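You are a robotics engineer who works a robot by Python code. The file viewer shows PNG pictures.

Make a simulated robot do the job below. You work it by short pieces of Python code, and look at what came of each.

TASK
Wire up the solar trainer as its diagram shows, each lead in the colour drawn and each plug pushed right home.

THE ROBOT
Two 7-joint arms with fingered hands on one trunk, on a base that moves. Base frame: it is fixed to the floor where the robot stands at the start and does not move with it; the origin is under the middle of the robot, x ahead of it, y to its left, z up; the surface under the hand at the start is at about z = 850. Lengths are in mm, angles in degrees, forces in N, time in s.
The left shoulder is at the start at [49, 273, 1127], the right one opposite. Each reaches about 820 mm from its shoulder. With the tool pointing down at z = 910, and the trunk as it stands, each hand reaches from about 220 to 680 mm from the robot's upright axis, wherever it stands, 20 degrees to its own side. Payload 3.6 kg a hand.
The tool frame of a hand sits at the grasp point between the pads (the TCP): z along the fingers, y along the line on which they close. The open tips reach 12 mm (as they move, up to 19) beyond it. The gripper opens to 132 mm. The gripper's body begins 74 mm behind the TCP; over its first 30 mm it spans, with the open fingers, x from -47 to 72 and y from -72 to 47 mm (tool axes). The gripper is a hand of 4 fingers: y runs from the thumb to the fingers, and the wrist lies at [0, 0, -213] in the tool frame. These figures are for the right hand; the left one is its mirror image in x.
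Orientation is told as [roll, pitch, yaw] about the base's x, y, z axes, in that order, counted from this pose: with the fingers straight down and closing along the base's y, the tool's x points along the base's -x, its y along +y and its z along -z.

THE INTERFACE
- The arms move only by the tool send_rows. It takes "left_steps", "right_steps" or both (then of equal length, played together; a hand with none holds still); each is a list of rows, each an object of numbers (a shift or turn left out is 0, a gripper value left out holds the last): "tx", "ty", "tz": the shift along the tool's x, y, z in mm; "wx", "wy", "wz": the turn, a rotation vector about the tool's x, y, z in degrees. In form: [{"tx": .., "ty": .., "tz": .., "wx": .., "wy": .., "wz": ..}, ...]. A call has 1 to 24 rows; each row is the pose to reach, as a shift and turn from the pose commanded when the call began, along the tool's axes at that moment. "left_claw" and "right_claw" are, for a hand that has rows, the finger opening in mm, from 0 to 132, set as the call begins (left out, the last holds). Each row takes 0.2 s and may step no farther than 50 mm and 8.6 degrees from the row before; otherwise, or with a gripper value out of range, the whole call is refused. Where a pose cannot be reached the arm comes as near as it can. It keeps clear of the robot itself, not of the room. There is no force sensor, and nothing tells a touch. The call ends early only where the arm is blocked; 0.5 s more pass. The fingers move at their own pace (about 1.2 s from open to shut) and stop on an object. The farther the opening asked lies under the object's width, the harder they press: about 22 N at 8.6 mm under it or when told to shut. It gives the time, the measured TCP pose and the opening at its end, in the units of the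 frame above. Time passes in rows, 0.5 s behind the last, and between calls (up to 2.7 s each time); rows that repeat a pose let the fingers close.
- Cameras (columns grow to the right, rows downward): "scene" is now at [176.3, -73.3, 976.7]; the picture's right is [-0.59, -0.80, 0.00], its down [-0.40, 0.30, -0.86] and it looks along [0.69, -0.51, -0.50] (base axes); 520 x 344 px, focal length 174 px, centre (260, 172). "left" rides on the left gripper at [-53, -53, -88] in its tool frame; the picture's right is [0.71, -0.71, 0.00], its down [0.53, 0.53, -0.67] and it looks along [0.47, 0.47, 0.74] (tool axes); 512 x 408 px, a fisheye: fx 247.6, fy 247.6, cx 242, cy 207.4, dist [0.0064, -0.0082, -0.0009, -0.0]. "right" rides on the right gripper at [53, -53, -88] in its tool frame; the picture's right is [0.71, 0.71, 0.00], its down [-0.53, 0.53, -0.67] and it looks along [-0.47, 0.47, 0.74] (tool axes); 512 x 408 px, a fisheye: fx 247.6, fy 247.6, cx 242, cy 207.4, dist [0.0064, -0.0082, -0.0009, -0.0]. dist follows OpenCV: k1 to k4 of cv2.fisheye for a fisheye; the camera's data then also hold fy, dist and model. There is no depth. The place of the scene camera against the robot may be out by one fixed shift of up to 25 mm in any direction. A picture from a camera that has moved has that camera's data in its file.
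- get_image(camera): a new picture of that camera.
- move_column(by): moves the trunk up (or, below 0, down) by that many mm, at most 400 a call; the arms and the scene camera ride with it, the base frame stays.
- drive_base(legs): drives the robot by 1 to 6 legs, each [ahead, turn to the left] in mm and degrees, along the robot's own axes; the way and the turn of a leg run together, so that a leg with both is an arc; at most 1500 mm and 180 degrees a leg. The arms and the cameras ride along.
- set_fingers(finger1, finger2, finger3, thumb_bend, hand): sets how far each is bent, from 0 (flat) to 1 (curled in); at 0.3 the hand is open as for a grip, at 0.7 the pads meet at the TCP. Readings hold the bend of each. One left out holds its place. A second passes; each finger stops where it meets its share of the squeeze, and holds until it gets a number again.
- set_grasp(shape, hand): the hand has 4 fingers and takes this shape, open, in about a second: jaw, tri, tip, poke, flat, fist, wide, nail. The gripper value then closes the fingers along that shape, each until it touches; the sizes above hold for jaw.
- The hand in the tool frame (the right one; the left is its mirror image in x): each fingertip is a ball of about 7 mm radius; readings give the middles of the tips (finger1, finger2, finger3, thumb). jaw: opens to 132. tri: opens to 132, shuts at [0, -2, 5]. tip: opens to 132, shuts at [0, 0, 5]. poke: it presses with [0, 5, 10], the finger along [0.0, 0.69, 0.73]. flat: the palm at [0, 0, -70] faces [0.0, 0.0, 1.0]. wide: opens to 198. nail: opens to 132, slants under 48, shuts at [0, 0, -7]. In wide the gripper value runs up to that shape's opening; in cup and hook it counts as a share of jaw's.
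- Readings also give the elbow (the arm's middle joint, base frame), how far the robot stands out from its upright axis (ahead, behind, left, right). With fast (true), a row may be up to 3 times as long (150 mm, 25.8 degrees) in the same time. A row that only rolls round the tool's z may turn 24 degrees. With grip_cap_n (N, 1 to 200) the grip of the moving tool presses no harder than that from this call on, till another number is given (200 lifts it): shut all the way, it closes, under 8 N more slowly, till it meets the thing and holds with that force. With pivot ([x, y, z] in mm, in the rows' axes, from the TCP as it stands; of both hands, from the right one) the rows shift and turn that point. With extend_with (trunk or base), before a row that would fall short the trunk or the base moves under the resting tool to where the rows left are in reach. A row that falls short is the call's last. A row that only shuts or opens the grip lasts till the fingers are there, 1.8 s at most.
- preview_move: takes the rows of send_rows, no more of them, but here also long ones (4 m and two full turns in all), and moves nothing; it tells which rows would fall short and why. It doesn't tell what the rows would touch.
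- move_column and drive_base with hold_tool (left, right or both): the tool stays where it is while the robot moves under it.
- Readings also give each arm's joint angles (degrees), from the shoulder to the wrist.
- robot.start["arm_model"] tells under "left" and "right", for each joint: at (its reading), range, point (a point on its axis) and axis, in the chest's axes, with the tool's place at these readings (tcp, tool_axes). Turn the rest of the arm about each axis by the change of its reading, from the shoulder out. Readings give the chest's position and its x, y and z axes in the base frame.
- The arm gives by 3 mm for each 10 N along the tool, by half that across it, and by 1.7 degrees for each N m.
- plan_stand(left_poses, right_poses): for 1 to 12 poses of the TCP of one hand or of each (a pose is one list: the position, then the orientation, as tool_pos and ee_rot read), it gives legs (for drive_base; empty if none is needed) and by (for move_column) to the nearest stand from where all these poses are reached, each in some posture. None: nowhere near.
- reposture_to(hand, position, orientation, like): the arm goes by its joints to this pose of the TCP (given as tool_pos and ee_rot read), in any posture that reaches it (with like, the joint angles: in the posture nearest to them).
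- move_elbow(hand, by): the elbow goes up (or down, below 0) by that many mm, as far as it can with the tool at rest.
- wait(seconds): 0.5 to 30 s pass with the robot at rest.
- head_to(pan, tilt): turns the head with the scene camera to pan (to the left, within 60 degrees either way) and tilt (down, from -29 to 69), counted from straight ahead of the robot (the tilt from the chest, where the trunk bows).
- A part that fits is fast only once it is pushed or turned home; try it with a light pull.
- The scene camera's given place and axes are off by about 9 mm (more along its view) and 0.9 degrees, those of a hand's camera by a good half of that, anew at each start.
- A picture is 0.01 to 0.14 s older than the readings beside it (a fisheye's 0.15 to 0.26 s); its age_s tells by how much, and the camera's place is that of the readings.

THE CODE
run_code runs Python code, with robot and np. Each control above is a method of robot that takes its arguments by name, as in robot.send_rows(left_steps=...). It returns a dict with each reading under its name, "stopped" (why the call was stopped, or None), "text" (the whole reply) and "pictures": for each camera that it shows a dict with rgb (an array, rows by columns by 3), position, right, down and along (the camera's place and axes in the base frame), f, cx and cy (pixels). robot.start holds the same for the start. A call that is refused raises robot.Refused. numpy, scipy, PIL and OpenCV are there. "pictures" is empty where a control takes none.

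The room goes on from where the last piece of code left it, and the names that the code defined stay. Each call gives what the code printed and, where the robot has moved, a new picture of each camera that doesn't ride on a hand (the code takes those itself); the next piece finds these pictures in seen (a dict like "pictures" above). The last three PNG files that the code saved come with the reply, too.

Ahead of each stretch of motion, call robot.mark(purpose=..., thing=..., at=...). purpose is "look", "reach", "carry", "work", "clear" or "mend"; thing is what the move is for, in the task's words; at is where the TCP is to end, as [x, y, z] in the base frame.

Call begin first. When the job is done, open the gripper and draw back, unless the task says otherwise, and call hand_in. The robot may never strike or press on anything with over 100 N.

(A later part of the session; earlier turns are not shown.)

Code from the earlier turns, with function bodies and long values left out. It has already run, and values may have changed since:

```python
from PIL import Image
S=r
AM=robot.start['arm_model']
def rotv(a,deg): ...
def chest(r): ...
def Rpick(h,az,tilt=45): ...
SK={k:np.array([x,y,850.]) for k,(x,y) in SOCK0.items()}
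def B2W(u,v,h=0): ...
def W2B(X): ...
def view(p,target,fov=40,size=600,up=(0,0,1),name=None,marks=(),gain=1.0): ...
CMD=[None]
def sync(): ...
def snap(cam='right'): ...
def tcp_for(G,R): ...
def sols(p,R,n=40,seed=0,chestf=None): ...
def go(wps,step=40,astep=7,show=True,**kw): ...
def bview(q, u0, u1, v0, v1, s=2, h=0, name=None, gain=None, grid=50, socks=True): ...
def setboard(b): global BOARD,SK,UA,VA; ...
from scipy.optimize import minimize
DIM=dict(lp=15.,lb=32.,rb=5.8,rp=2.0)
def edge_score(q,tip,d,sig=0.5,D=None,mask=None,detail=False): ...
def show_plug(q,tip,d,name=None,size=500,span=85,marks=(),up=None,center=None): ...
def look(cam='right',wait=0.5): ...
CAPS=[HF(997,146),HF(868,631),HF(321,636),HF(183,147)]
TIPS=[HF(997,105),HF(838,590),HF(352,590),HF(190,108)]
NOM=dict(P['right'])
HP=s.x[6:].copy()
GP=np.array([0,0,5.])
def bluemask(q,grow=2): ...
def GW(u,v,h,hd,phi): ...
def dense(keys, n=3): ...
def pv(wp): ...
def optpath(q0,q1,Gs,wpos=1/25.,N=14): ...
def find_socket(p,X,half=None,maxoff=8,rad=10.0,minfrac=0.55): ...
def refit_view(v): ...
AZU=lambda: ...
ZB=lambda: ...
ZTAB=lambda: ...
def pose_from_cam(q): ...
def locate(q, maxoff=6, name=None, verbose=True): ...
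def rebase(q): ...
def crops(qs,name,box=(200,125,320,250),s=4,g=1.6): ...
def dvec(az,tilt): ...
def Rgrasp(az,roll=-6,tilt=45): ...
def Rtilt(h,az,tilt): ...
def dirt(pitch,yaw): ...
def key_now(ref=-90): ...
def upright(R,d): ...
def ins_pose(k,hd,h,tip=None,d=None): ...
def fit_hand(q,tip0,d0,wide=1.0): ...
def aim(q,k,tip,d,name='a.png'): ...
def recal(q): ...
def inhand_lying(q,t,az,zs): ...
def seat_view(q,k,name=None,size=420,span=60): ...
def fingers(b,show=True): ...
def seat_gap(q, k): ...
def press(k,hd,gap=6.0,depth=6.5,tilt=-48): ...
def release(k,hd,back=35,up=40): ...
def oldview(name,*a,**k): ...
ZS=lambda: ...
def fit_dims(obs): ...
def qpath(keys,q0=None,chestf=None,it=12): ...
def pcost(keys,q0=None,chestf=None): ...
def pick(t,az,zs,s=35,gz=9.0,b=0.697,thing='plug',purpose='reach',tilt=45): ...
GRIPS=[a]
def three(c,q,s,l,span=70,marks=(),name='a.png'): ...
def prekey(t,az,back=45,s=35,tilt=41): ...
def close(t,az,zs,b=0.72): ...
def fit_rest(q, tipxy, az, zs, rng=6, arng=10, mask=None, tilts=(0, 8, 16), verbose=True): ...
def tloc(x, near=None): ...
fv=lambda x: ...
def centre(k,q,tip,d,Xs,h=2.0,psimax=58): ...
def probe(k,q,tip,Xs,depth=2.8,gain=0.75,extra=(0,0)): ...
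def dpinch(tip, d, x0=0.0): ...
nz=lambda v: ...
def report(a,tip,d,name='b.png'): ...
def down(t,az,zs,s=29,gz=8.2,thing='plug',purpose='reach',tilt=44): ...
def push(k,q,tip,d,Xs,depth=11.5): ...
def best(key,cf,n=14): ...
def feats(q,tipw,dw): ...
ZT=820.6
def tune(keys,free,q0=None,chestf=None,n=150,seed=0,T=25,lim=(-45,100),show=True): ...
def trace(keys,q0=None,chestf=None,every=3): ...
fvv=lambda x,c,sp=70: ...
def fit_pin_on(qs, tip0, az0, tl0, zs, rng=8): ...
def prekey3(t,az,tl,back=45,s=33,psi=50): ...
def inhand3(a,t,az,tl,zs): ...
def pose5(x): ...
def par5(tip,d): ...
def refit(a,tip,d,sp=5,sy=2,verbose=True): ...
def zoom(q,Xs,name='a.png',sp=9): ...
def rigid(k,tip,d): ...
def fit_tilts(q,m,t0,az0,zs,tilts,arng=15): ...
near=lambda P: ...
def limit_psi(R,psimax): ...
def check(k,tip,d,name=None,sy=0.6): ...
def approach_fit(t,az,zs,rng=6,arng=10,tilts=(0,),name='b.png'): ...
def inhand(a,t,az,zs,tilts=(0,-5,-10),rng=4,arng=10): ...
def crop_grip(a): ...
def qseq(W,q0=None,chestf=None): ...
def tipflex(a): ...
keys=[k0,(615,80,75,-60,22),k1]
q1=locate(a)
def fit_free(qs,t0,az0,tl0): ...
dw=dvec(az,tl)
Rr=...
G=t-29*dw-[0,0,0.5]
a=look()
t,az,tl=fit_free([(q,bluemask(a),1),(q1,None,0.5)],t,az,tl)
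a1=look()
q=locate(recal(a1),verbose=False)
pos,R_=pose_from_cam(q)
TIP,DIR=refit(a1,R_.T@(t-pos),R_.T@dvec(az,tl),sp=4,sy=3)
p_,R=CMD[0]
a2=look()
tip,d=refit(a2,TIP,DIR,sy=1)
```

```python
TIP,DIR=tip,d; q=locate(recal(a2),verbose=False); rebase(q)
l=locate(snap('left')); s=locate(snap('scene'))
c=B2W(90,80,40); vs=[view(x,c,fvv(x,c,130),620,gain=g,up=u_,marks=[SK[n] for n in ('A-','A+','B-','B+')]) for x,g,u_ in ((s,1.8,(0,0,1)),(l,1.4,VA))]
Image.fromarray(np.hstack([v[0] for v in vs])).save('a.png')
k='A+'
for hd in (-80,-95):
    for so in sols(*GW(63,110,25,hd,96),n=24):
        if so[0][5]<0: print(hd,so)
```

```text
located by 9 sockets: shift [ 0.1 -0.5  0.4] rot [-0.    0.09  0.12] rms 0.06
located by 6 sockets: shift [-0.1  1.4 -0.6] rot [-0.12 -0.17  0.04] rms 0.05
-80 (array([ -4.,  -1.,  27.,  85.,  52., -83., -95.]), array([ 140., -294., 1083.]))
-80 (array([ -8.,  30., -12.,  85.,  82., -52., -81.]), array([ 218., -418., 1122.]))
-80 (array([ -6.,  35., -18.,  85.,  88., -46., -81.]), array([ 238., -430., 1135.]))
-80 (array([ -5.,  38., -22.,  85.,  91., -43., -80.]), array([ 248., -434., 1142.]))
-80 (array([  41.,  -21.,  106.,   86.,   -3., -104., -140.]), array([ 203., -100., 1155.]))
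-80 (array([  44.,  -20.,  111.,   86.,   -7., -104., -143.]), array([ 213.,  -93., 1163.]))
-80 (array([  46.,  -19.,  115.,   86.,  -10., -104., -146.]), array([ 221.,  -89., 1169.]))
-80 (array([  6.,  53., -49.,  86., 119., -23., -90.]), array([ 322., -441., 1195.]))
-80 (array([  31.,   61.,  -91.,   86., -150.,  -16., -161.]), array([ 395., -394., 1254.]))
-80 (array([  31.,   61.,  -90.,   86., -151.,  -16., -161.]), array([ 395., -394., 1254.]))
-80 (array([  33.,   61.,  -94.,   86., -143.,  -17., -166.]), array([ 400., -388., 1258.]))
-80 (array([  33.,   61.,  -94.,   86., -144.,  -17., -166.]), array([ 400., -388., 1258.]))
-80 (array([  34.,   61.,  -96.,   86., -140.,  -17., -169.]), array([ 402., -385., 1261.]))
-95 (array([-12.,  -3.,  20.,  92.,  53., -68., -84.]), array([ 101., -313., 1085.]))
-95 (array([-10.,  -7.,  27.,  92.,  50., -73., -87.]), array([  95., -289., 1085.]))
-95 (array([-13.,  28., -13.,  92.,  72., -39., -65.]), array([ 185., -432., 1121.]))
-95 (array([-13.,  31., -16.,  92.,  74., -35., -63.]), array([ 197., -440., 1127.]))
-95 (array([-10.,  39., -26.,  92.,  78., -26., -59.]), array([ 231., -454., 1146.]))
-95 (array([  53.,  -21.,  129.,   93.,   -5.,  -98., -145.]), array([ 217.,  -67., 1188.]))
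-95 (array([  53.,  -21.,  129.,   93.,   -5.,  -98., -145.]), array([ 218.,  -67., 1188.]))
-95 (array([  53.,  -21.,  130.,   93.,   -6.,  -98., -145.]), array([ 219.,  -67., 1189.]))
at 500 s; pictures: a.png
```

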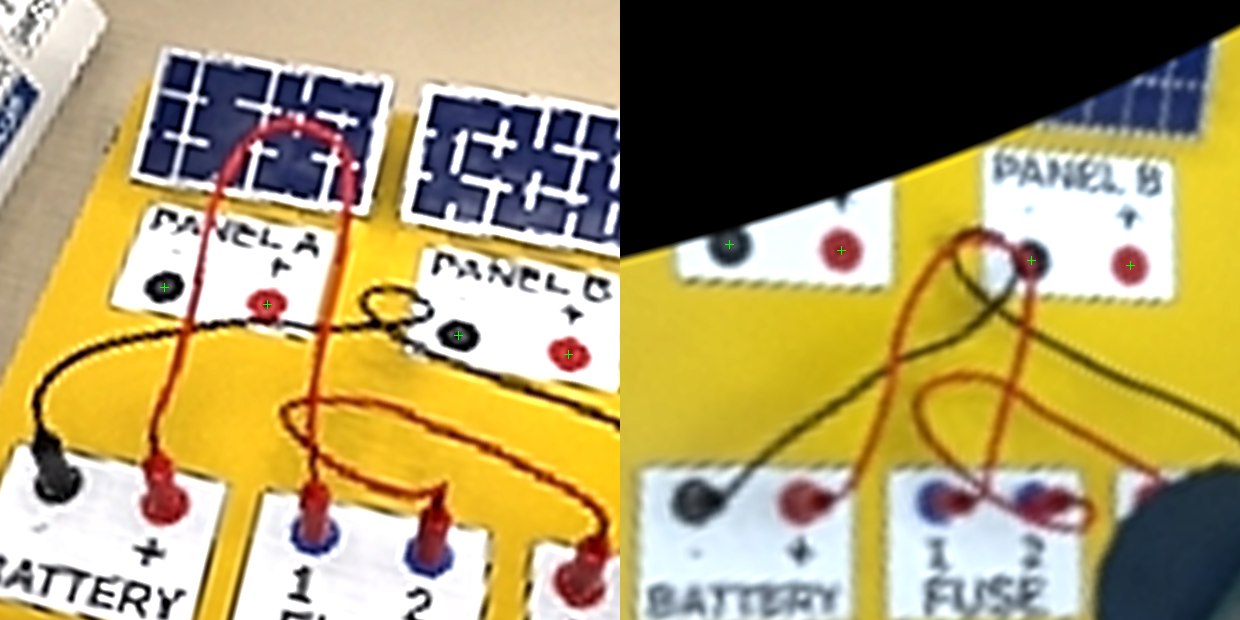

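```python
import inspect
import dis
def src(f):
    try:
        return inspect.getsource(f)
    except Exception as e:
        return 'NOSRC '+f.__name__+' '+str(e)
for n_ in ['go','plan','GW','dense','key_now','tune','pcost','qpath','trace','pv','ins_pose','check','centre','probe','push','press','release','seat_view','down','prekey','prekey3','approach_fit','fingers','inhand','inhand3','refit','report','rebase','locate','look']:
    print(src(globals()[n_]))
```

```text
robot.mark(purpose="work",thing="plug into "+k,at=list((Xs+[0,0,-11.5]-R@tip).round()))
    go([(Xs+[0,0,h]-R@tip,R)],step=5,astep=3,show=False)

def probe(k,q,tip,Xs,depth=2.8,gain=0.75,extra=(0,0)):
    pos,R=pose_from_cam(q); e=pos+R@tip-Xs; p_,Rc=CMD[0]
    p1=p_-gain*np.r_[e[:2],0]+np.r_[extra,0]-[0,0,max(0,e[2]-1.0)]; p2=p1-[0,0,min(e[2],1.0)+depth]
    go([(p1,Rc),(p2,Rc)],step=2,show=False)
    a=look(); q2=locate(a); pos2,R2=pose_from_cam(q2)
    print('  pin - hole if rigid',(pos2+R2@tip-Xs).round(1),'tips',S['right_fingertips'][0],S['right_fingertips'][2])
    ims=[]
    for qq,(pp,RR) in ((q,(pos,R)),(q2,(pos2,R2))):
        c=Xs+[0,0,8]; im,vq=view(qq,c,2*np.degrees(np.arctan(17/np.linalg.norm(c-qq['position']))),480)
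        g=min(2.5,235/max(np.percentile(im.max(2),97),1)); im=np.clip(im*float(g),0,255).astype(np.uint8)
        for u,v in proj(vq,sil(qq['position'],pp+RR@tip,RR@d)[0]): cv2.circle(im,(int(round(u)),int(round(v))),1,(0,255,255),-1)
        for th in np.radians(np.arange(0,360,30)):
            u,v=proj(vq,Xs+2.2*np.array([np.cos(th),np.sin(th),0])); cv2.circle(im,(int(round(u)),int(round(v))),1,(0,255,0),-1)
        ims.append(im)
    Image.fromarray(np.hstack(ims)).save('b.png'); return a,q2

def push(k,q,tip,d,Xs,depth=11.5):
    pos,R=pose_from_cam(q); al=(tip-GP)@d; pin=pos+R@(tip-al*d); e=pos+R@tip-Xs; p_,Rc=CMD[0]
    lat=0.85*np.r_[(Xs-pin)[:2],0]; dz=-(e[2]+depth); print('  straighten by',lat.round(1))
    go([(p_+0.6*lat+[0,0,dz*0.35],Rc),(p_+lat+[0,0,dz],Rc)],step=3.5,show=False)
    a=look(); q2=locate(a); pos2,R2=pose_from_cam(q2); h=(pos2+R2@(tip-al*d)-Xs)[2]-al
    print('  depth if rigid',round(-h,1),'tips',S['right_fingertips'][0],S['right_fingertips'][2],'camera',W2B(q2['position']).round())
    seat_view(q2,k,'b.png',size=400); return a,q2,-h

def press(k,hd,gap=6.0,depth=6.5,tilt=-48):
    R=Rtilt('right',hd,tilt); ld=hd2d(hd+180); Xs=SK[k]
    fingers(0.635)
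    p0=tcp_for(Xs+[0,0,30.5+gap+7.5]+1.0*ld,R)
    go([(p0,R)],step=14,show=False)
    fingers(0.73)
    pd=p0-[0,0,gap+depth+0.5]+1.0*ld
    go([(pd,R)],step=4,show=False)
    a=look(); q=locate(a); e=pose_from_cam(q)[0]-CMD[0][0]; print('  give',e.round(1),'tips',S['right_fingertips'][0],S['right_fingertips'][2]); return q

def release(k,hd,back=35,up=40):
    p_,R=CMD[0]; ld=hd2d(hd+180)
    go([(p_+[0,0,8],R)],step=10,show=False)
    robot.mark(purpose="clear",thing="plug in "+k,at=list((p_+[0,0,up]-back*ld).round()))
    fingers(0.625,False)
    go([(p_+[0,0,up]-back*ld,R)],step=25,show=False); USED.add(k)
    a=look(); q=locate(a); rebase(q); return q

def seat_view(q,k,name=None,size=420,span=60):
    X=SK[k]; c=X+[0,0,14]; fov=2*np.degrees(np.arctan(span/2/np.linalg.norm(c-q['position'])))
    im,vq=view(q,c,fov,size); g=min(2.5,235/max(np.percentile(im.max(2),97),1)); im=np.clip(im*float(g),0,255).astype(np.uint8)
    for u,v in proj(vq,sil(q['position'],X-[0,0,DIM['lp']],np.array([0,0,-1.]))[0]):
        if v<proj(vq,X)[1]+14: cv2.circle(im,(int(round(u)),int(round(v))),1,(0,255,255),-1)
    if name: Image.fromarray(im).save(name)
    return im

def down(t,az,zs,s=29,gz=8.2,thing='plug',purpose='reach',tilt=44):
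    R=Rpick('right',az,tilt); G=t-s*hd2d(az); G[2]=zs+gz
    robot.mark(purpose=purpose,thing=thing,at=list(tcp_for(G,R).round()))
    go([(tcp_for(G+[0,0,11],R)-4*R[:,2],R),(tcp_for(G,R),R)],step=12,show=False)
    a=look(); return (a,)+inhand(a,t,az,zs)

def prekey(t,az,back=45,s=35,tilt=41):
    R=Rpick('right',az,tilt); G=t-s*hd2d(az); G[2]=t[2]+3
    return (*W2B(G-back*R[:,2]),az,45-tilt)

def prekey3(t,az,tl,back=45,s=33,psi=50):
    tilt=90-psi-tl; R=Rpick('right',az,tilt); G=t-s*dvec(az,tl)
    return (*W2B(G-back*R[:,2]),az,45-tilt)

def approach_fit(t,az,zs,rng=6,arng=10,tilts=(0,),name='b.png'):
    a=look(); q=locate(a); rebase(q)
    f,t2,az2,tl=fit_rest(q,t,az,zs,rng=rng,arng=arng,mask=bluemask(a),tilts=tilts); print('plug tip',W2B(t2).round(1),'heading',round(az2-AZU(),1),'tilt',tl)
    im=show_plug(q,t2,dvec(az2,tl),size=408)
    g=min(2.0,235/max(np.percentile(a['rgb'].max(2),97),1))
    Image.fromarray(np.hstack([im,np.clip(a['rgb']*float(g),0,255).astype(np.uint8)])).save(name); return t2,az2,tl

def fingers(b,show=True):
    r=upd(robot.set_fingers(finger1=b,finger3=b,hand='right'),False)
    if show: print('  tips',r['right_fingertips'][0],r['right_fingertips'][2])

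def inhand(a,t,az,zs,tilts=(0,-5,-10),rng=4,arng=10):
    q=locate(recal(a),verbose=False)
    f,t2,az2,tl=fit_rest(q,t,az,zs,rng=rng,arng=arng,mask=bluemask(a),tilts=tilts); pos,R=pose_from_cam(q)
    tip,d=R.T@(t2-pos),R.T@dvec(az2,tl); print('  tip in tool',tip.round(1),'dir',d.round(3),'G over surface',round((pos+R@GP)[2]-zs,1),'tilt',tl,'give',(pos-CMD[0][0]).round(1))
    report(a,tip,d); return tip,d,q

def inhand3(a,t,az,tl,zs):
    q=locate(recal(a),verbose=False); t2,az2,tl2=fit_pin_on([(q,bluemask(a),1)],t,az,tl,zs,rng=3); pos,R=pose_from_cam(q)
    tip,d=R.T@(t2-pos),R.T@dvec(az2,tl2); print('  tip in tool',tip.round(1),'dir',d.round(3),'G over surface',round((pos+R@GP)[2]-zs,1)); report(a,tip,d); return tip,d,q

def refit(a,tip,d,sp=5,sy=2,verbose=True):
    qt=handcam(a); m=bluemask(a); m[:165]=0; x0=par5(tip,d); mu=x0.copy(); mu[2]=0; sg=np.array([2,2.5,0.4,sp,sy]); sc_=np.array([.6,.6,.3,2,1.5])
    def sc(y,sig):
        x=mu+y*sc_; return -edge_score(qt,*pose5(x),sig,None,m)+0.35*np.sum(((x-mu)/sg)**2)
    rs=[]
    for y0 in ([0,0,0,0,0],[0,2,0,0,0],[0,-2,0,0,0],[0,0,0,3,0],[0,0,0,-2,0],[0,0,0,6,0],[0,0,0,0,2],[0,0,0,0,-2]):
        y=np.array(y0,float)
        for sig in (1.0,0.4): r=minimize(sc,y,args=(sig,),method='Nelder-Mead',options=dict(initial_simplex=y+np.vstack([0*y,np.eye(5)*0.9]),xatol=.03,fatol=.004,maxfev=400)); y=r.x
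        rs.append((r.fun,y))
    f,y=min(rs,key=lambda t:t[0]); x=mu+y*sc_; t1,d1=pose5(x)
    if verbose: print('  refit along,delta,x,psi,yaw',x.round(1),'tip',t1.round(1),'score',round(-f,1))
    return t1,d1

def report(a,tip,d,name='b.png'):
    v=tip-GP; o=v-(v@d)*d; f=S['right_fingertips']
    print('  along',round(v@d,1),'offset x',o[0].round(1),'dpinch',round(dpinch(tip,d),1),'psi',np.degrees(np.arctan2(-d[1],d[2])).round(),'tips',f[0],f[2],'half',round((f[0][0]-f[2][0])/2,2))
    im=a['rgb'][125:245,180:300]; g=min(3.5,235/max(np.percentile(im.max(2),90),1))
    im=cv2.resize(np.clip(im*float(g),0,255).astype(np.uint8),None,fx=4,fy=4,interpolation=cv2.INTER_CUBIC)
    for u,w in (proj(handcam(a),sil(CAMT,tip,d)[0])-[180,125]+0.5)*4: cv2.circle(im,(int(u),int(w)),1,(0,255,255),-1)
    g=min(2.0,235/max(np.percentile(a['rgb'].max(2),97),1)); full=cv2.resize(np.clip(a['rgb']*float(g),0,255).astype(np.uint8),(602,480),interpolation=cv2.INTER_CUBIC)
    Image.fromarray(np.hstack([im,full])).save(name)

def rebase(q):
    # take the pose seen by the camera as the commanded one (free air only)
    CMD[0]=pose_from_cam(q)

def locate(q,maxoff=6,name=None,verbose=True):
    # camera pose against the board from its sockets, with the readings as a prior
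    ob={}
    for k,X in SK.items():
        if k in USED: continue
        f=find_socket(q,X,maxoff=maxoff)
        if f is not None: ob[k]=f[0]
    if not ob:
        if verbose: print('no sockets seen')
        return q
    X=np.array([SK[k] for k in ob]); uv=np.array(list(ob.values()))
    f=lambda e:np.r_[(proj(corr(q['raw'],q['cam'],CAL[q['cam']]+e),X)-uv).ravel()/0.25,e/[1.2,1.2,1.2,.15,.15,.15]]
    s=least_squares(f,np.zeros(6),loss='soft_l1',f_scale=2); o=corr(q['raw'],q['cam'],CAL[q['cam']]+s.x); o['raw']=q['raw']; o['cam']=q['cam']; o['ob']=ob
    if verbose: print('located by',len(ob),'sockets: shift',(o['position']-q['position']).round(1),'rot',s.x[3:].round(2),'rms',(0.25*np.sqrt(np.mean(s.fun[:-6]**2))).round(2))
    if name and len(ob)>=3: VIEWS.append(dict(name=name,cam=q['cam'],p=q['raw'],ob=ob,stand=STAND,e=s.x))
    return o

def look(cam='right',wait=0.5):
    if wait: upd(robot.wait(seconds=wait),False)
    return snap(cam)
at 500 s; pictures: none, as the robot has not moved
```

```python
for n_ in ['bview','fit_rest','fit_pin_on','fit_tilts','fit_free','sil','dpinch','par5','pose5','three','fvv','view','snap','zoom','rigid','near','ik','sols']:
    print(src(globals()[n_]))
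print(DIM,GP,TIP,DIR,CMD)
ql=locate(snap('left'))
bview(ql,-100,860,-160,500,s=1.2,h=-15,name='a.png')
a=snap('right'); report(a,TIP,DIR)
```

```text
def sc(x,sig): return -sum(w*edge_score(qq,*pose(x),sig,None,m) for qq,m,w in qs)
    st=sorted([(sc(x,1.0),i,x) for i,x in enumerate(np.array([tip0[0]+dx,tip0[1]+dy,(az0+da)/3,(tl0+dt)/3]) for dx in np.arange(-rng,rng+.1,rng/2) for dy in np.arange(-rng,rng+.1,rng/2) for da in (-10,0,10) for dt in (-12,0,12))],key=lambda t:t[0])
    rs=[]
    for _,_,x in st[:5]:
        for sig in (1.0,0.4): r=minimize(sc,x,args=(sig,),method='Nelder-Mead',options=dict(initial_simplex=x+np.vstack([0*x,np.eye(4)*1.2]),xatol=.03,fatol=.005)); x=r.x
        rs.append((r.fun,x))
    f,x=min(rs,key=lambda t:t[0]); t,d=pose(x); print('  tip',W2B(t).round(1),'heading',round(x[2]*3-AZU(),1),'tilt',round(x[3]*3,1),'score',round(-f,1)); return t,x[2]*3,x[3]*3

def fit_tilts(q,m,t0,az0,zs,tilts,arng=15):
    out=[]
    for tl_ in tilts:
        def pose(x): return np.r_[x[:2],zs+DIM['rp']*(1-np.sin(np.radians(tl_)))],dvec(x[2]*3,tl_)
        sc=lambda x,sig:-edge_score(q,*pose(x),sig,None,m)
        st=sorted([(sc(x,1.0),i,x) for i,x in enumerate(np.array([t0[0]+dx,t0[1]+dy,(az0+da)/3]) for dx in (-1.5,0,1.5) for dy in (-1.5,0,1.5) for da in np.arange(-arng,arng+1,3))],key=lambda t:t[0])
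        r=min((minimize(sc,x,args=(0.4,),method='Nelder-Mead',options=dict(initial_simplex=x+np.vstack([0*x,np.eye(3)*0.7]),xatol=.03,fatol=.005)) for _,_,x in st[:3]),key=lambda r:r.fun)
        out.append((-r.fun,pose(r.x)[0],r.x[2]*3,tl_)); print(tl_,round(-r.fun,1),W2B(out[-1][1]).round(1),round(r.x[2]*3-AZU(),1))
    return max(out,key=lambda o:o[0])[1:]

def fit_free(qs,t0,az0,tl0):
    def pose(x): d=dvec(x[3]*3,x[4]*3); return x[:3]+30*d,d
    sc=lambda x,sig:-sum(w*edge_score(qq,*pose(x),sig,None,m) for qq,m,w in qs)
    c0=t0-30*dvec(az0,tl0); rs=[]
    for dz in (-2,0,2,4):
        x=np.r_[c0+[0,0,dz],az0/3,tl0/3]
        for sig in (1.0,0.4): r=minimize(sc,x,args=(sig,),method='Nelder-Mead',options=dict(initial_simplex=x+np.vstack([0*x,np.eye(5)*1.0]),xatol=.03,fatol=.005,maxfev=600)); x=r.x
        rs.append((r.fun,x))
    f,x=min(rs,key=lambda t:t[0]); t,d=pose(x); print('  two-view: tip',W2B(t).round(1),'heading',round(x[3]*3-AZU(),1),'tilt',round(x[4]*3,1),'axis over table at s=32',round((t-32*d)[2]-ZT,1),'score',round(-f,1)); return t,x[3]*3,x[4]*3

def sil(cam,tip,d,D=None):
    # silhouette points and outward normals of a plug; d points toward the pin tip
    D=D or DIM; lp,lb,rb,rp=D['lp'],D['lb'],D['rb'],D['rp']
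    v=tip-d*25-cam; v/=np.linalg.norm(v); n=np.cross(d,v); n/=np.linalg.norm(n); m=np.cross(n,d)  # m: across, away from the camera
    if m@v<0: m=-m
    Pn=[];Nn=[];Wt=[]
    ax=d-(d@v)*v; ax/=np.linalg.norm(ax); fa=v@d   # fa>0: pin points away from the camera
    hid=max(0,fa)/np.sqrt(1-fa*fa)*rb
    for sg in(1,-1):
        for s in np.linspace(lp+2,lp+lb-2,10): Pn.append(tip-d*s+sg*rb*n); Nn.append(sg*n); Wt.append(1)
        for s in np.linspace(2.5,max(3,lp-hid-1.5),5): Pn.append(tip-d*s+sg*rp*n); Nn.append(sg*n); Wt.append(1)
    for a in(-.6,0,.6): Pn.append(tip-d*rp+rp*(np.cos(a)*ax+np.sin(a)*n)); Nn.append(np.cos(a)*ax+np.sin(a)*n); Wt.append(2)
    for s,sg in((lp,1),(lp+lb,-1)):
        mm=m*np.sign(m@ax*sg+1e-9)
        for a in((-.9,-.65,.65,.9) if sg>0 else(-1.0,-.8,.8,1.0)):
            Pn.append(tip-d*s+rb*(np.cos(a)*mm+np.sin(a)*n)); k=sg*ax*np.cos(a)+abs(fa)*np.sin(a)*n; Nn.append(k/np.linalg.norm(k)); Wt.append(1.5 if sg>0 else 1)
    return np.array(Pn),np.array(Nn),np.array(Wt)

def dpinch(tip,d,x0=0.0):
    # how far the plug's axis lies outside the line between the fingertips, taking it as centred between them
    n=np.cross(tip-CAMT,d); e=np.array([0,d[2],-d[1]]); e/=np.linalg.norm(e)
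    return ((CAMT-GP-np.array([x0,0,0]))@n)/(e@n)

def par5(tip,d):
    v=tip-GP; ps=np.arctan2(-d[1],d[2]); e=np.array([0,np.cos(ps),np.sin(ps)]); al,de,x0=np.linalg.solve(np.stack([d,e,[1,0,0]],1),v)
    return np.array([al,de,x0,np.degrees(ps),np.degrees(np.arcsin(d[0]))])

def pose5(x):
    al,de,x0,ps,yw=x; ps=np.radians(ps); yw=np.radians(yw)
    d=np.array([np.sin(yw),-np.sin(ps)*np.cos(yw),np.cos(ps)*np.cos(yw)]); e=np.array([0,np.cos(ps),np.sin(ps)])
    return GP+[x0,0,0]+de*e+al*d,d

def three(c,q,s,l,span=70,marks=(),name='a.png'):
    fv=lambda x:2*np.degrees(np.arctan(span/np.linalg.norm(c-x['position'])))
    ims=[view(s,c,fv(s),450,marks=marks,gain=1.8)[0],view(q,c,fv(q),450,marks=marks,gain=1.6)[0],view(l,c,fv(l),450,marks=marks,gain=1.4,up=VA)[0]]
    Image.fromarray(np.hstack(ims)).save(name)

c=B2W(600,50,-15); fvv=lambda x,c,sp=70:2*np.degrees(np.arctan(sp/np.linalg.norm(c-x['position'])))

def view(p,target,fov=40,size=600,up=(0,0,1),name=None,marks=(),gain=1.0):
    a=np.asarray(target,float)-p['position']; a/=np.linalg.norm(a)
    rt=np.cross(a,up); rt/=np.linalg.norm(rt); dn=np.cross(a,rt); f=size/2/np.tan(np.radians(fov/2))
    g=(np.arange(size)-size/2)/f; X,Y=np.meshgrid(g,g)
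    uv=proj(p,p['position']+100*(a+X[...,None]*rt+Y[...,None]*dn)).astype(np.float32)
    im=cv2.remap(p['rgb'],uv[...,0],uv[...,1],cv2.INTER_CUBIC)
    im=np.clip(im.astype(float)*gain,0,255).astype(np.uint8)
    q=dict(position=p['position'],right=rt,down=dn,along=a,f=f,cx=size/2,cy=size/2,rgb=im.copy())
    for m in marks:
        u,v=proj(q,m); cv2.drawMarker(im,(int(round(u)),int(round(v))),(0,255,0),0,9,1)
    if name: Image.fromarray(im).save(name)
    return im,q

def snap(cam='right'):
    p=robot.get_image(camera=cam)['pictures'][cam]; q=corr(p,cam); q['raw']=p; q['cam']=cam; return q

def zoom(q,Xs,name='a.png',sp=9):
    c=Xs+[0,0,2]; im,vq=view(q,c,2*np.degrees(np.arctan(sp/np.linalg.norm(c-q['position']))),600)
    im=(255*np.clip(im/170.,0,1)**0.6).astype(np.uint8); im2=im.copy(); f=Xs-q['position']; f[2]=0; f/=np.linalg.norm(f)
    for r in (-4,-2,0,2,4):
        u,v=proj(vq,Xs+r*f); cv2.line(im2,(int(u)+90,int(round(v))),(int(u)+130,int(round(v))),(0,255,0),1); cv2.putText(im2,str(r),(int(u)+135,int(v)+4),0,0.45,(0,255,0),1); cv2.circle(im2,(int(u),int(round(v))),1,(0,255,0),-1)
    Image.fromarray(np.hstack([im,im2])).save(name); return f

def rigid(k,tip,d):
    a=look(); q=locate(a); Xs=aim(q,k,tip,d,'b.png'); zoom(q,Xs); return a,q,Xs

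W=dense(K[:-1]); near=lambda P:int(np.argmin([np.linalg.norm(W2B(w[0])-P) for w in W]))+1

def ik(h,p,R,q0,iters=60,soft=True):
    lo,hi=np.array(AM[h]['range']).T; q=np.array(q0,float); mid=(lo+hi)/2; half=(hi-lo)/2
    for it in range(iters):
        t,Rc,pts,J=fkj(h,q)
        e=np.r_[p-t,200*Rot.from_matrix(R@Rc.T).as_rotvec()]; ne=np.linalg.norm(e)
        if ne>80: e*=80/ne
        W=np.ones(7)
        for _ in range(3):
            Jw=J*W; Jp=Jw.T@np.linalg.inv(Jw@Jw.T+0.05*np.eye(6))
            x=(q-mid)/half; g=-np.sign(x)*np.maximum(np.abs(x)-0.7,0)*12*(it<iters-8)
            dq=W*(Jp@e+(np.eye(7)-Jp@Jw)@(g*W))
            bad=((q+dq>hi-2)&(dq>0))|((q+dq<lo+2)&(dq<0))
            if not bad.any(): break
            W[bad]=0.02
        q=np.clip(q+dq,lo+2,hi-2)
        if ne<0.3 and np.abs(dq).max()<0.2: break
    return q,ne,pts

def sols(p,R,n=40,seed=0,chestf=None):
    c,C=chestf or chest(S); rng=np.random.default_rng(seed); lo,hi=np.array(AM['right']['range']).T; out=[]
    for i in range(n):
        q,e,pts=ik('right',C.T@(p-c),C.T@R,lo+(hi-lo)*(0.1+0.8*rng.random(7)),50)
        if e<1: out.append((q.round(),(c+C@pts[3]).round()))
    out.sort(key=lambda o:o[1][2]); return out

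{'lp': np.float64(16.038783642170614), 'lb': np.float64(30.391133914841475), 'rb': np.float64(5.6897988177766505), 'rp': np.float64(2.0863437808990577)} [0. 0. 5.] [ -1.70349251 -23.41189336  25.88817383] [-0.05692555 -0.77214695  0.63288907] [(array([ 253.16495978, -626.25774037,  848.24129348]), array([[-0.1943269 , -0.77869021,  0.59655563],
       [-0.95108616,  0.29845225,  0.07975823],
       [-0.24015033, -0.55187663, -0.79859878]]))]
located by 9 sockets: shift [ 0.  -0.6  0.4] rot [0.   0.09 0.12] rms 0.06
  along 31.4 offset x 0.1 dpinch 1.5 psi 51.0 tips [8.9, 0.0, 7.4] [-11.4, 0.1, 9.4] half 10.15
at 500 s; pictures: a.png, b.png
```

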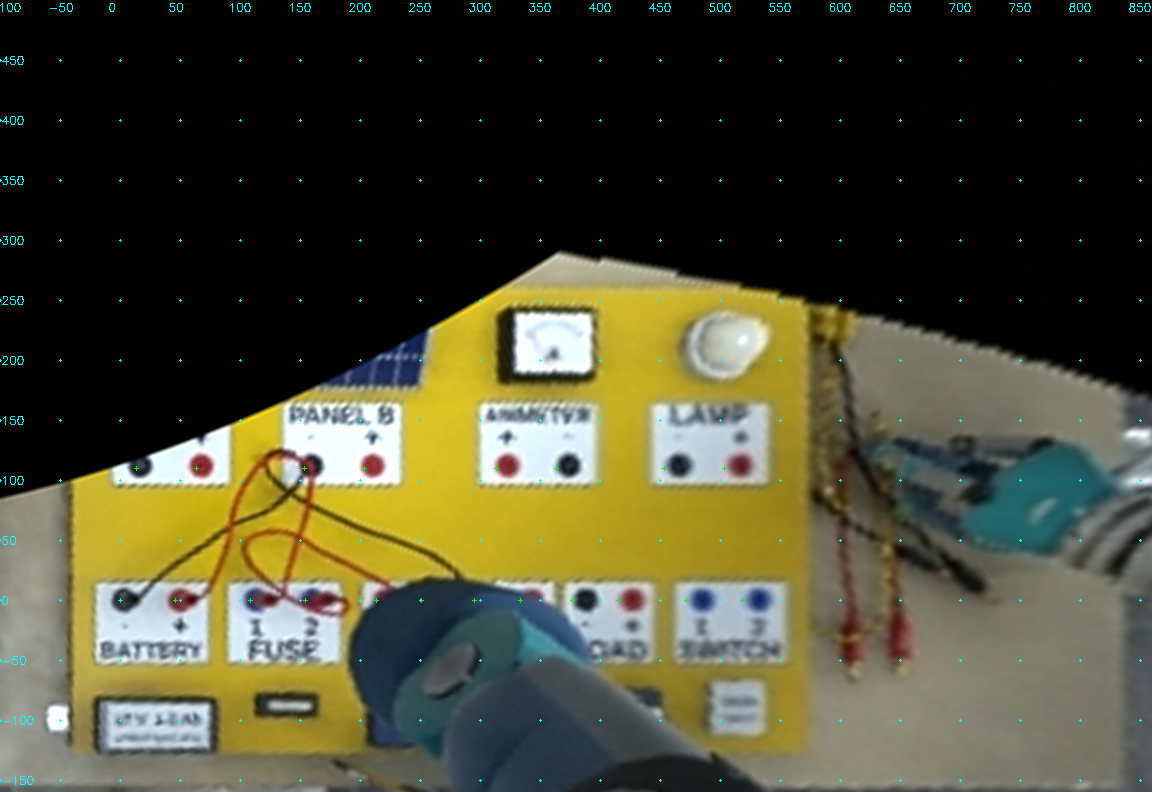

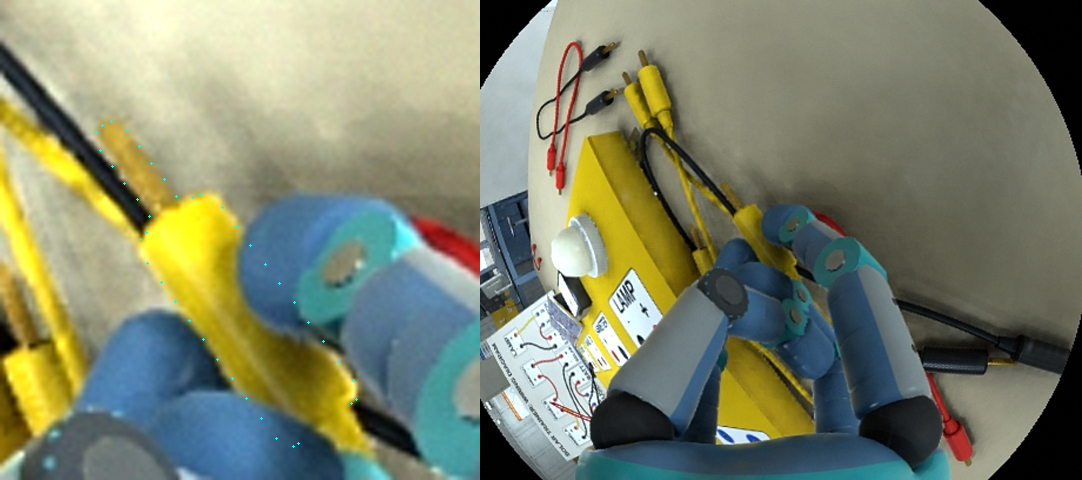

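```python
k='A+'
k0=key_now(-11); print(np.round(k0,1), S['right_joint angles'])
K=[tuple(k0),(625,115,70,-15,15),(545,105,155,-35,35),(390,115,190,-55,58),(240,145,180,-72,78),(120,172,135,-80,88),(68,150,78,-82,92),(63,110,46,-82,96)]
free={(1,3):12,(1,4):12,(2,3):18,(2,4):18,(3,3):18,(3,4):18,(4,3):15,(4,4):12,(5,3):8,(5,4):6,(6,3):4,(7,3):3}
K=tune(K,free,n=200,T=40)
trace(K)
print(pv(dense(K)))
```

```text
[633.8 125.   -6.2 -11.5   9.6] [-24.6, 68.8, -93.7, 74.8, -70.3, -63.8, 31.2]
cost 1720.8 -> 84.8 in 199
[[634. 125.  -6. -12.  10.]
 [625. 115.  70. -54.  19.]
 [545. 105. 155. -98.  25.]
 [390. 115. 190. -85.  48.]
 [240. 145. 180. -95.  60.]
 [120. 172. 135. -88.  81.]
 [ 68. 150.  78. -87.  92.]
 [ 63. 110.  46. -84.  96.]]
[633. 121.  10.] [-23.  75. -90.  91. -47. -59.   8.] 0.0
[629. 116.  46.] [-22.  85. -87. 106. -31. -54.  12.] 0.0
[620. 112.  84.] [-20.  94. -85. 117. -15. -48.  20.] 0.0
[588. 107. 127.] [-15. 105. -82. 127.   9. -41.  27.] 0.0
[533. 105. 164.] [-11. 114. -79. 136.  23. -37.  28.] 0.0
[413. 113. 194.] [-23. 122. -55. 142.  22. -22.  27.] 0.0
[295. 133. 190.] [-26. 109. -28. 138.  56. -31.   8.] 0.0
[181. 162. 169.] [ -9.  84. -28. 125.  68. -41. -12.] 0.0
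[ 83. 162. 103.] [  1.  62. -36. 102.  86. -30. -47.] 0.0
[ 67. 111.  49.] [ -2.  50. -36.  92.  98. -28. -72.] 0.0
  preview 30 rows: every row is in reach
True
at 500 s; pictures: scene
```

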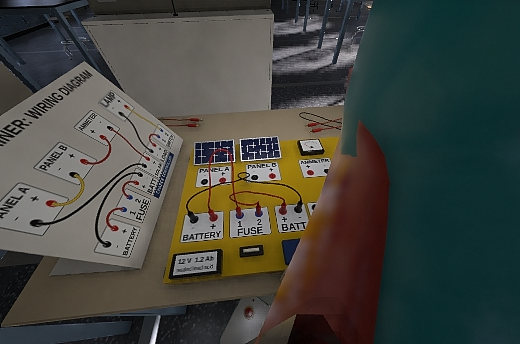

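```python
K=[tuple(k0),(625,122,65,-40,18),(545,125,145,-75,28),(390,135,170,-85,50),(240,150,165,-90,68),(120,174,130,-88,83),(68,150,78,-86,92),(63,110,46,-85,96)]
free={(1,3):10,(1,4):8,(2,3):14,(2,4):14,(3,3):14,(3,4):14,(4,3):12,(4,4):10,(5,3):8,(5,4):6,(6,3):4,(7,3):4}
K=tune(K,free,n=260,T=45)
trace(K,every=2)
c,C=chest(S)
print([round(np.linalg.norm(W2B(p-213*R[:,2])-[339,-70,546])) for p,R in dense(K)])
print(np.array(AM['right']['range']))
```

```text
cost 69.9 -> 35.9 in 259
[[634. 125.  -6. -12.  10.]
 [625. 122.  65. -44.  14.]
 [545. 125. 145. -76.  29.]
 [390. 135. 170. -78.  47.]
 [240. 150. 165. -80.  63.]
 [120. 174. 130. -82.  79.]
 [ 68. 150.  78. -82.  92.]
 [ 63. 110.  46. -82.  96.]]
[633. 121.  13.] [-23.  75. -90.  91. -47. -61.   8.] 0.0
[629. 120.  43.] [-23.  82. -87. 103. -35. -61.   9.] 0.0
[622. 120.  74.] [-22.  89. -85. 113. -23. -58.  12.] 0.0
[600. 121. 109.] [-19.  99. -83. 123.  -9. -50.  17.] 0.0
[562. 123. 141.] [-16. 109. -80. 130.   2. -38.  21.] 0.0
[507. 127. 161.] [-12. 115. -77. 134.  11. -30.  18.] 0.0
[422. 133. 174.] [ -8. 117. -67. 137.  33. -25.   5.] 0.0
[341. 139. 174.] [ -4. 112. -58. 136.  55. -26. -10.] 0.0
[263. 148. 171.] [  2. 103. -53. 131.  69. -29. -20.] 0.0
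[185. 163. 159.] [  9.  91. -51. 121.  80. -31. -29.] 0.0
[115. 175. 130.] [ 12.  78. -51. 108.  92. -28. -45.] 0.0
[ 70. 145.  74.] [  7.  60. -46.  94. 107. -25. -71.] 0.0
[ 67. 111.  49.] [  3.  54. -45.  92. 108. -23. -78.] 0.0
[464, 442, 420, 399, 380, 358, 337, 319, 305, 294, 283, 272, 267, 268, 274, 284, 297, 314, 340, 369, 396, 426, 447, 454]
[[ -66.  170.]
 [ -23.  147.]
 [-147.  147.]
 [   2.  144.]
 [-164.  164.]
 [-115.  115.]
 [-172.  172.]]
at 500 s; pictures: none, as the robot has not moved
```

```python
W=dense(K)
robot.mark(purpose="carry",thing="yellow lead's first plug to PANEL A +",at=list(ins_pose('A+',-82,13)[0].round()))
i1=near([480,129,166]); print(i1,len(W))
go(W[:i1],step=32,astep=6,show=False)
a=look(); TIP,DIR=refit(a,TIP,DIR); report(a,TIP,DIR); print(S['right_joint angles'])
ql=locate(snap('left')); bview(ql,300,860,-160,300,s=2,h=-15,name='a.png')
```

```text
12 24
  refit along,delta,x,psi,yaw [32.3  3.1  0.2 58.7 -4.7] tip [ -2.4 -25.9  24.4] score 39.1
  along 32.3 offset x 0.2 dpinch 3.4 psi 59.0 tips [8.9, 0.0, 7.4] [-11.4, 0.1, 9.4] half 10.15
[-10.8, 117.2, -72.7, 136.9, 18.7, -26.3, 13.9]
located by 9 sockets: shift [ 0.  -0.6  0.4] rot [-0.    0.09  0.13] rms 0.06
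at 505 s; pictures: scene, b.png, a.png
```

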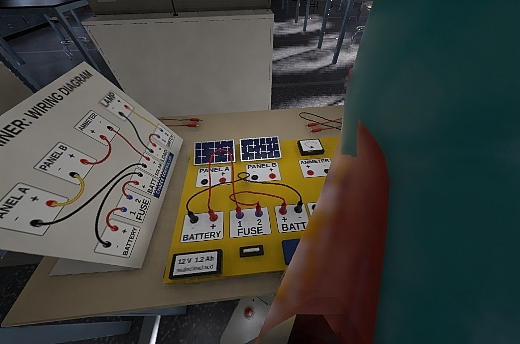

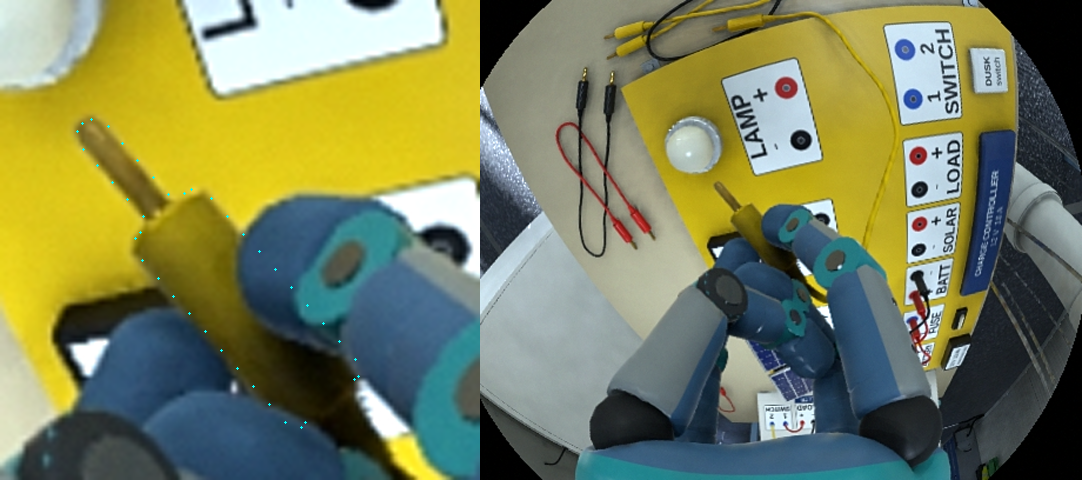

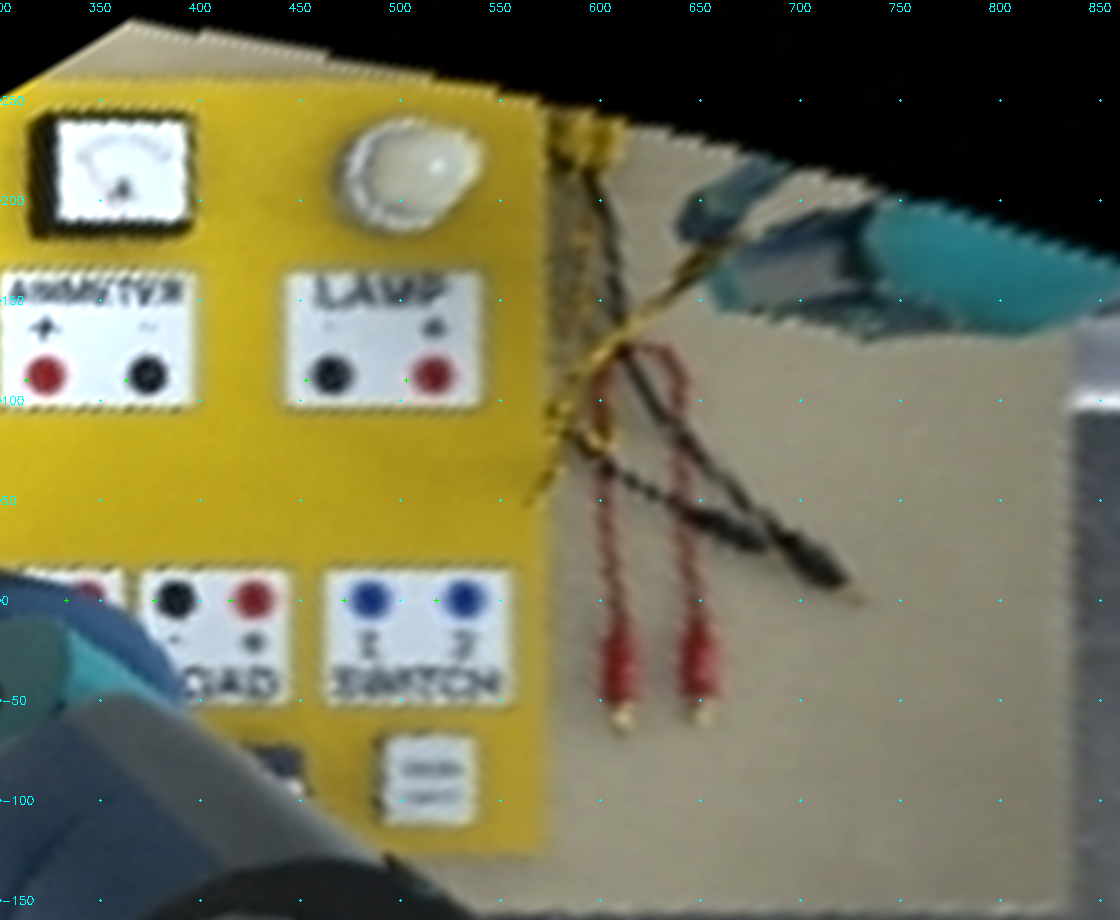

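```python
k0=key_now(-70); print(np.round(k0,1))
for hdm,ph in ((-78,60),(-65,70),(-55,75),(-65,80)):
    K2=[tuple(k0),(400,138,165,hdm,ph),(250,152,155,hdm-5,min(ph+15,90)),(120,174,125,-78,90),(68,150,78,-80,95),(63,110,46,-80,100)]
    qs,es=qpath(K2); print(hdm,ph,round(pcost(K2),1),qs[:,5].round(),es.max().round(1))
```

```text
[466.1 129.6 163.4 -77.1  38.6]
-78 60 1000.1 [-27. -15.  -6.   0.   4.   4.   6.  11.  16.  22.  28.  31.  29.  28.
  28.] 13.7
-65 70 1129.1 [-27. -14.  -4.   5.  12.  18.  22.  25.  25.  25.  24.  23.  21.  20.
  18.  19.  20.] 0.1
-55 75 1562.0 [-27. -15.  -5.   5.  13.  21.  27.  33.  37.  40.  40.  37.  31.  25.
  21.  19.  20.  21.] 0.1
-65 80 1441.2 [-27. -12.   1.  11.  20.  27.  32.  35.  36.  34.  31.  27.  23.  19.
  17.  15.  16.  17.] 0.1
at 505 s; pictures: none, as the robot has not moved
```

```python
i2=near([185,163,159]); print(i1,i2)
go(W[i1:i2],step=30,astep=6,show=False)
a=look(); TIP,DIR=refit(a,TIP,DIR); report(a,TIP,DIR); print(S['right_joint angles'])
ql=locate(snap('left')); bview(ql,0,860,-160,300,s=1.4,h=0,name='a.png')
```

```text
12 19
  refit along,delta,x,psi,yaw [33.4  4.5  0.  57.2 -7.3] tip [ -4.2 -25.4  26.7] score 13.9
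  along 33.4 offset x 0.0 dpinch 4.6 psi 57.0 tips [6.7, 0.0, 6.5] [-5.1, -0.4, 6.2] half 5.9
[11.1, 92.2, -54.4, 122.2, 79.9, -29.4, -28.5]
located by 9 sockets: shift [ 0.1 -0.5  0.4] rot [0.01 0.08 0.12] rms 0.05
at 508 s; pictures: scene, b.png, a.png
```

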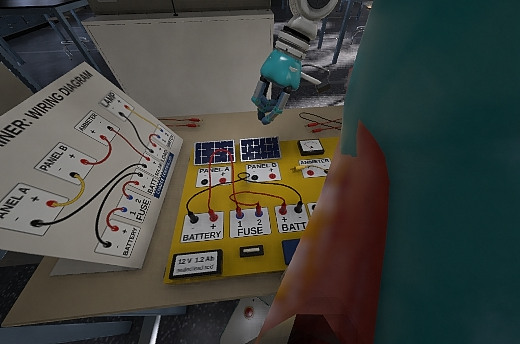

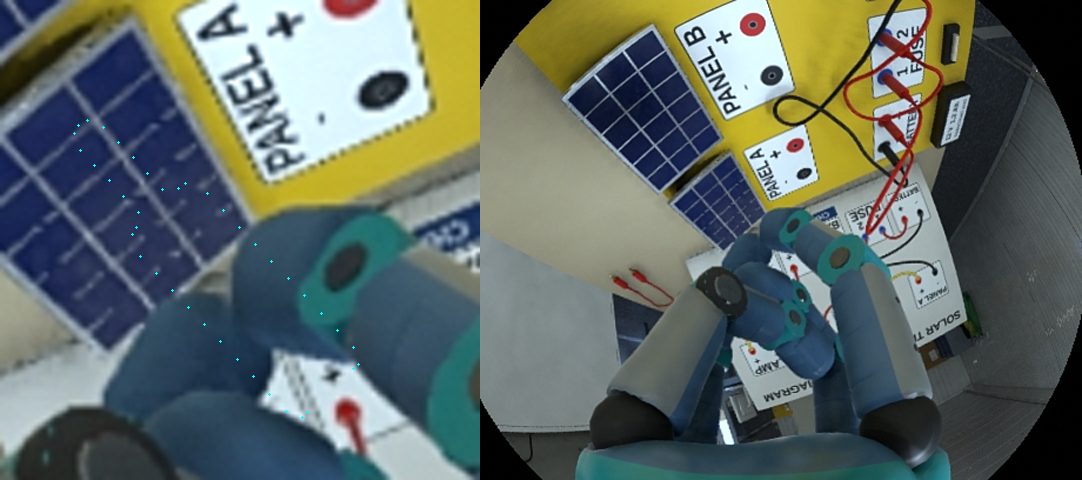

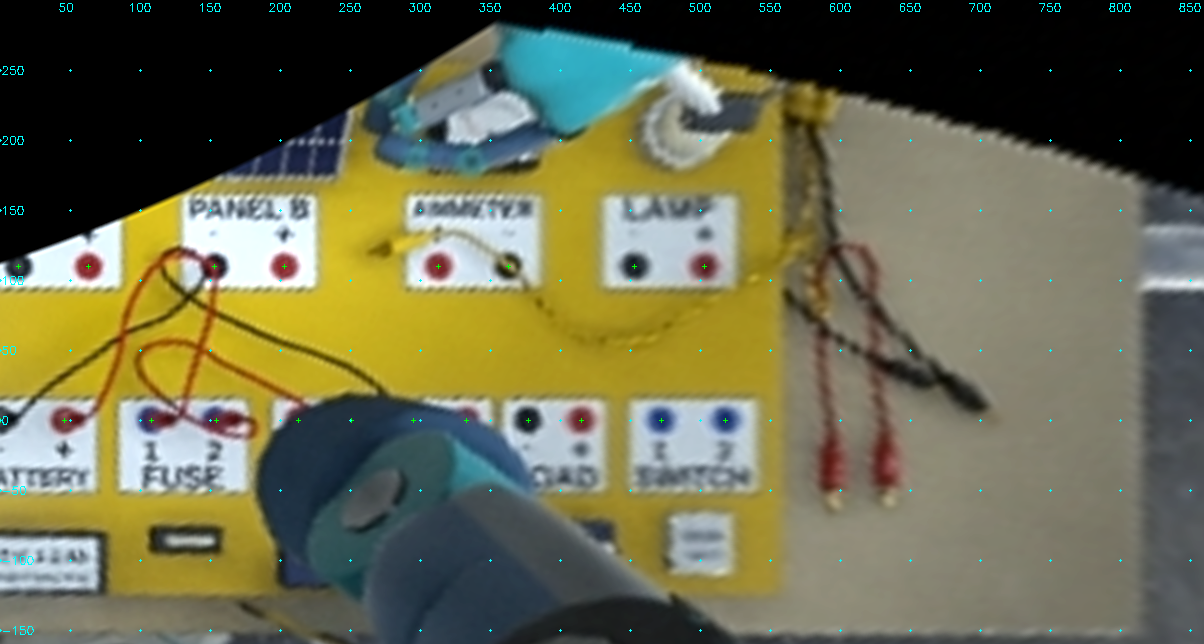

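```python
print(S['right_fingertips']); print({k_:v_ for k_,v_ in S.items() if 'bend' in k_ or 'claw' in k_ or 'open' in k_})
print(type(GRIPS),len(GRIPS))
for g in (GRIPS if isinstance(GRIPS,list) else GRIPS.items()):
    print([ (np.round(x,1) if isinstance(x,(np.ndarray,float,list)) else (x if isinstance(x,str) else type(x).__name__)) for x in g] if isinstance(g,(tuple,list)) else type(g))
print('CAPS',CAPS); print('TIPS',TIPS); print('NOM',NOM); print('HP',HP)
print(S['text'])
```

```text
[[6.7, 0.0, 6.5], [0.2, -5.5, -22.0], [-5.1, -0.4, 6.2], [0.1, 23.1, -37.6]]
{'left_opening': 131.9, 'left_bend': [0.3, 0.3, 0.3, 0.3], 'right_opening': 36.0, 'right_bend': [0.69, 0.87, 0.71, 1.0]}
<class 'list'> 28
<class 'dict'>
<class 'dict'>
<class 'dict'>
<class 'dict'>
<class 'dict'>
<class 'dict'>
<class 'dict'>
<class 'dict'>
<class 'dict'>
<class 'dict'>
<class 'dict'>
<class 'dict'>
<class 'dict'>
<class 'dict'>
<class 'dict'>
<class 'dict'>
<class 'dict'>
<class 'dict'>
<class 'dict'>
<class 'dict'>
<class 'dict'>
<class 'dict'>
<class 'dict'>
<class 'dict'>
<class 'dict'>
<class 'dict'>
<class 'dict'>
<class 'dict'>
CAPS [array([375.33333333, 121.66666667]), array([332.33333333, 283.33333333]), array([150., 285.]), array([104., 122.])]
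TIPS [array([375.33333333, 108.        ]), array([322.33333333, 269.66666667]), array([160.33333333, 269.66666667]), array([106.33333333, 109.        ])]
NOM {'position': array([ 53., -53., -88.]), 'right': array([0.7071, 0.7071, 0.    ]), 'down': array([-0.526,  0.526, -0.668]), 'along': array([-0.4725,  0.4725,  0.744 ]), 'f': 247.6, 'cx': 242.0, 'cy': 207.4, 'fy': 247.6, 'dist': array([ 0.0064, -0.0082, -0.0009, -0.    ]), 'model': 'fisheye', 'age_s': 0.23, 'rgb': array([[[0, 0, 0],
        [1, 1, 0],
        [0, 0, 0],
        ...,
        [0, 0, 0],
        [1, 2, 1],
        [0, 1, 0]],

       [[0, 0, 0],
        [0, 0, 0],
        [0, 0, 0],
        ...,
        [0, 0, 0],
        [0, 1, 0],
        [0, 0, 0]],

       [[0, 0, 0],
        [0, 0, 0],
        [0, 0, 0],
        ...,
        [0, 0, 0],
        [2, 2, 2],
        [1, 1, 0]],

       ...,

       [[0, 0, 1],
        [0, 0, 0],
        [0, 0, 0],
        ...,
        [1, 1, 1],
        [1, 0, 1],
        [1, 0, 1]],

       [[0, 0, 1],
        [0, 1, 1],
        [0, 0, 0],
        ...,
        [0, 0, 0],
        [1, 0, 1],
        [0, 0, 0]],

       [[0, 1, 0],
        [0, 0, 0],
        [0, 0, 0],
        ...,
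        [0, 0, 0],
        [0, 0, 0],
        [0, 0, 0]]], shape=(408, 512, 3), dtype=uint8)}
HP [ 68.15683908   6.6140096  -14.1964618    1.96884418]
clock: 507.7
left_tool_pos: [261.5, 172.9, 1475.9]
left_ee_rot: [0.0, 0.1, 40.0]
left_opening: 131.9
left_shape: jaw
left_bend: [0.3, 0.3, 0.3, 0.3]
left_fingertips: [[-73.4, 0.1, 4.8], [0.0, 72.2, 4.3], [73.3, 0.2, 5.2], [0.1, -73.0, 4.8]]
left_joint angles: [116.7, 23.0, -61.4, 62.8, -69.7, 112.1, -17.9]
left_elbow: [21.8, 288.3, 1573.0]
right_tool_pos: [404.3, -200.7, 1010.8]
right_ee_rot: [25.1, -0.1, 9.7]
right_opening: 36.0
right_shape: fingers
right_bend: [0.69, 0.87, 0.71, 1.0]
right_fingertips: [[6.7, 0.0, 6.5], [0.2, -5.5, -22.0], [-5.1, -0.4, 6.2], [0.1, 23.1, -37.6]]
right_joint angles: [11.1, 92.2, -54.4, 122.2, 79.9, -29.4, -28.5]
right_elbow: [364.6, -503.4, 1391.2]
trunk travel left (down, up): [-671.0, 5.0]
robot x, y, heading: [-60.2, -92.3, 39.6]
stands out: [500.0, 260.0, 341.0, 661.0]
chest position: [-63.4, -88.9, 1394.8]
chest axes: [[0.7664, 0.6424, 0.0], [-0.6424, 0.7664, 0.0], [0.0, 0.0, 1.0]]
head pan, tilt: [-60.0, 50.1]
at 508 s; pictures: none, as the robot has not moved
```

```python
print(GRIPS[0].keys())
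for i,g in enumerate(GRIPS):
    print(i,{k_:(np.round(v_,1).tolist() if isinstance(v_,(np.ndarray,list,float)) and np.size(v_)<14 else (v_ if isinstance(v_,(str,int)) else '')) for k_,v_ in g.items() if k_ not in ('position','right','down','along','f','cx','cy','fy','dist','model','rgb','raw','cam')})
print(robot.start['text'][:3000])
```

```text
dict_keys(['position', 'right', 'down', 'along', 'f', 'cx', 'cy', 'fy', 'dist', 'model', 'age_s', 'rgb', 'raw', 'cam'])
0 {'age_s': 0.2}
1 {'age_s': 0.2}
2 {'age_s': 0.2}
3 {'age_s': 0.2}
4 {'age_s': 0.3}
5 {'age_s': 0.2}
6 {'age_s': 0.2}
7 {'age_s': 0.2}
8 {'age_s': 0.3}
9 {'age_s': 0.2}
10 {'age_s': 0.2}
11 {'age_s': 0.2}
12 {'age_s': 0.2}
13 {'age_s': 0.2}
14 {'age_s': 0.3}
15 {'age_s': 0.2}
16 {'age_s': 0.2}
17 {'age_s': 0.3}
18 {'age_s': 0.2}
19 {'age_s': 0.2}
20 {'age_s': 0.2}
21 {'age_s': 0.2}
22 {'age_s': 0.3}
23 {'age_s': 0.2}
24 {'age_s': 0.2}
25 {'age_s': 0.2}
26 {'age_s': 0.2}
27 {'age_s': 0.2}
clock: 0.0
left_tool_pos: [418.2, -7.4, 1178.0]
left_ee_rot: [0.0, 0.0, 0.0]
left_opening: 131.9
left_shape: jaw
left_bend: [0.3, 0.3, 0.3, 0.3]
left_fingertips: [[-73.4, 0.1, 4.8], [0.0, 72.2, 4.3], [73.3, 0.2, 5.2], [0.1, -73.0, 4.8]]
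left_joint angles: [122.5, 26.2, -67.6, 66.2, -63.6, 108.2, -16.9]
left_elbow: [314.1, 242.8, 1287.0]
right_tool_pos: [290.8, -422.9, 1181.3]
right_ee_rot: [0.0, 0.0, 0.0]
right_opening: 131.9
right_shape: jaw
right_bend: [0.3, 0.3, 0.3, 0.3]
right_fingertips: [[72.1, -0.6, 5.1], [0.2, 72.2, 5.5], [-72.0, 0.3, 5.6], [1.0, -73.2, 5.3]]
right_joint angles: [16.2, 125.7, 18.0, 103.7, -45.7, 107.6, 117.6]
right_elbow: [42.5, -530.1, 1287.4]
trunk travel left (down, up): [-375.0, 301.0]
robot x, y, heading: [-3.8, 0.2, 0.2]
stands out: [500.0, 261.0, 339.0, 607.0]
chest position: [11.5, 0.9, 1097.0]
chest axes: [[0.9987, 0.0, -0.05], [0.0, 1.0, 0.0001], [0.05, -0.0001, 0.9987]]
head pan, tilt: [-36.5, 30.1]
at 508 s; pictures: none, as the robot has not moved
```

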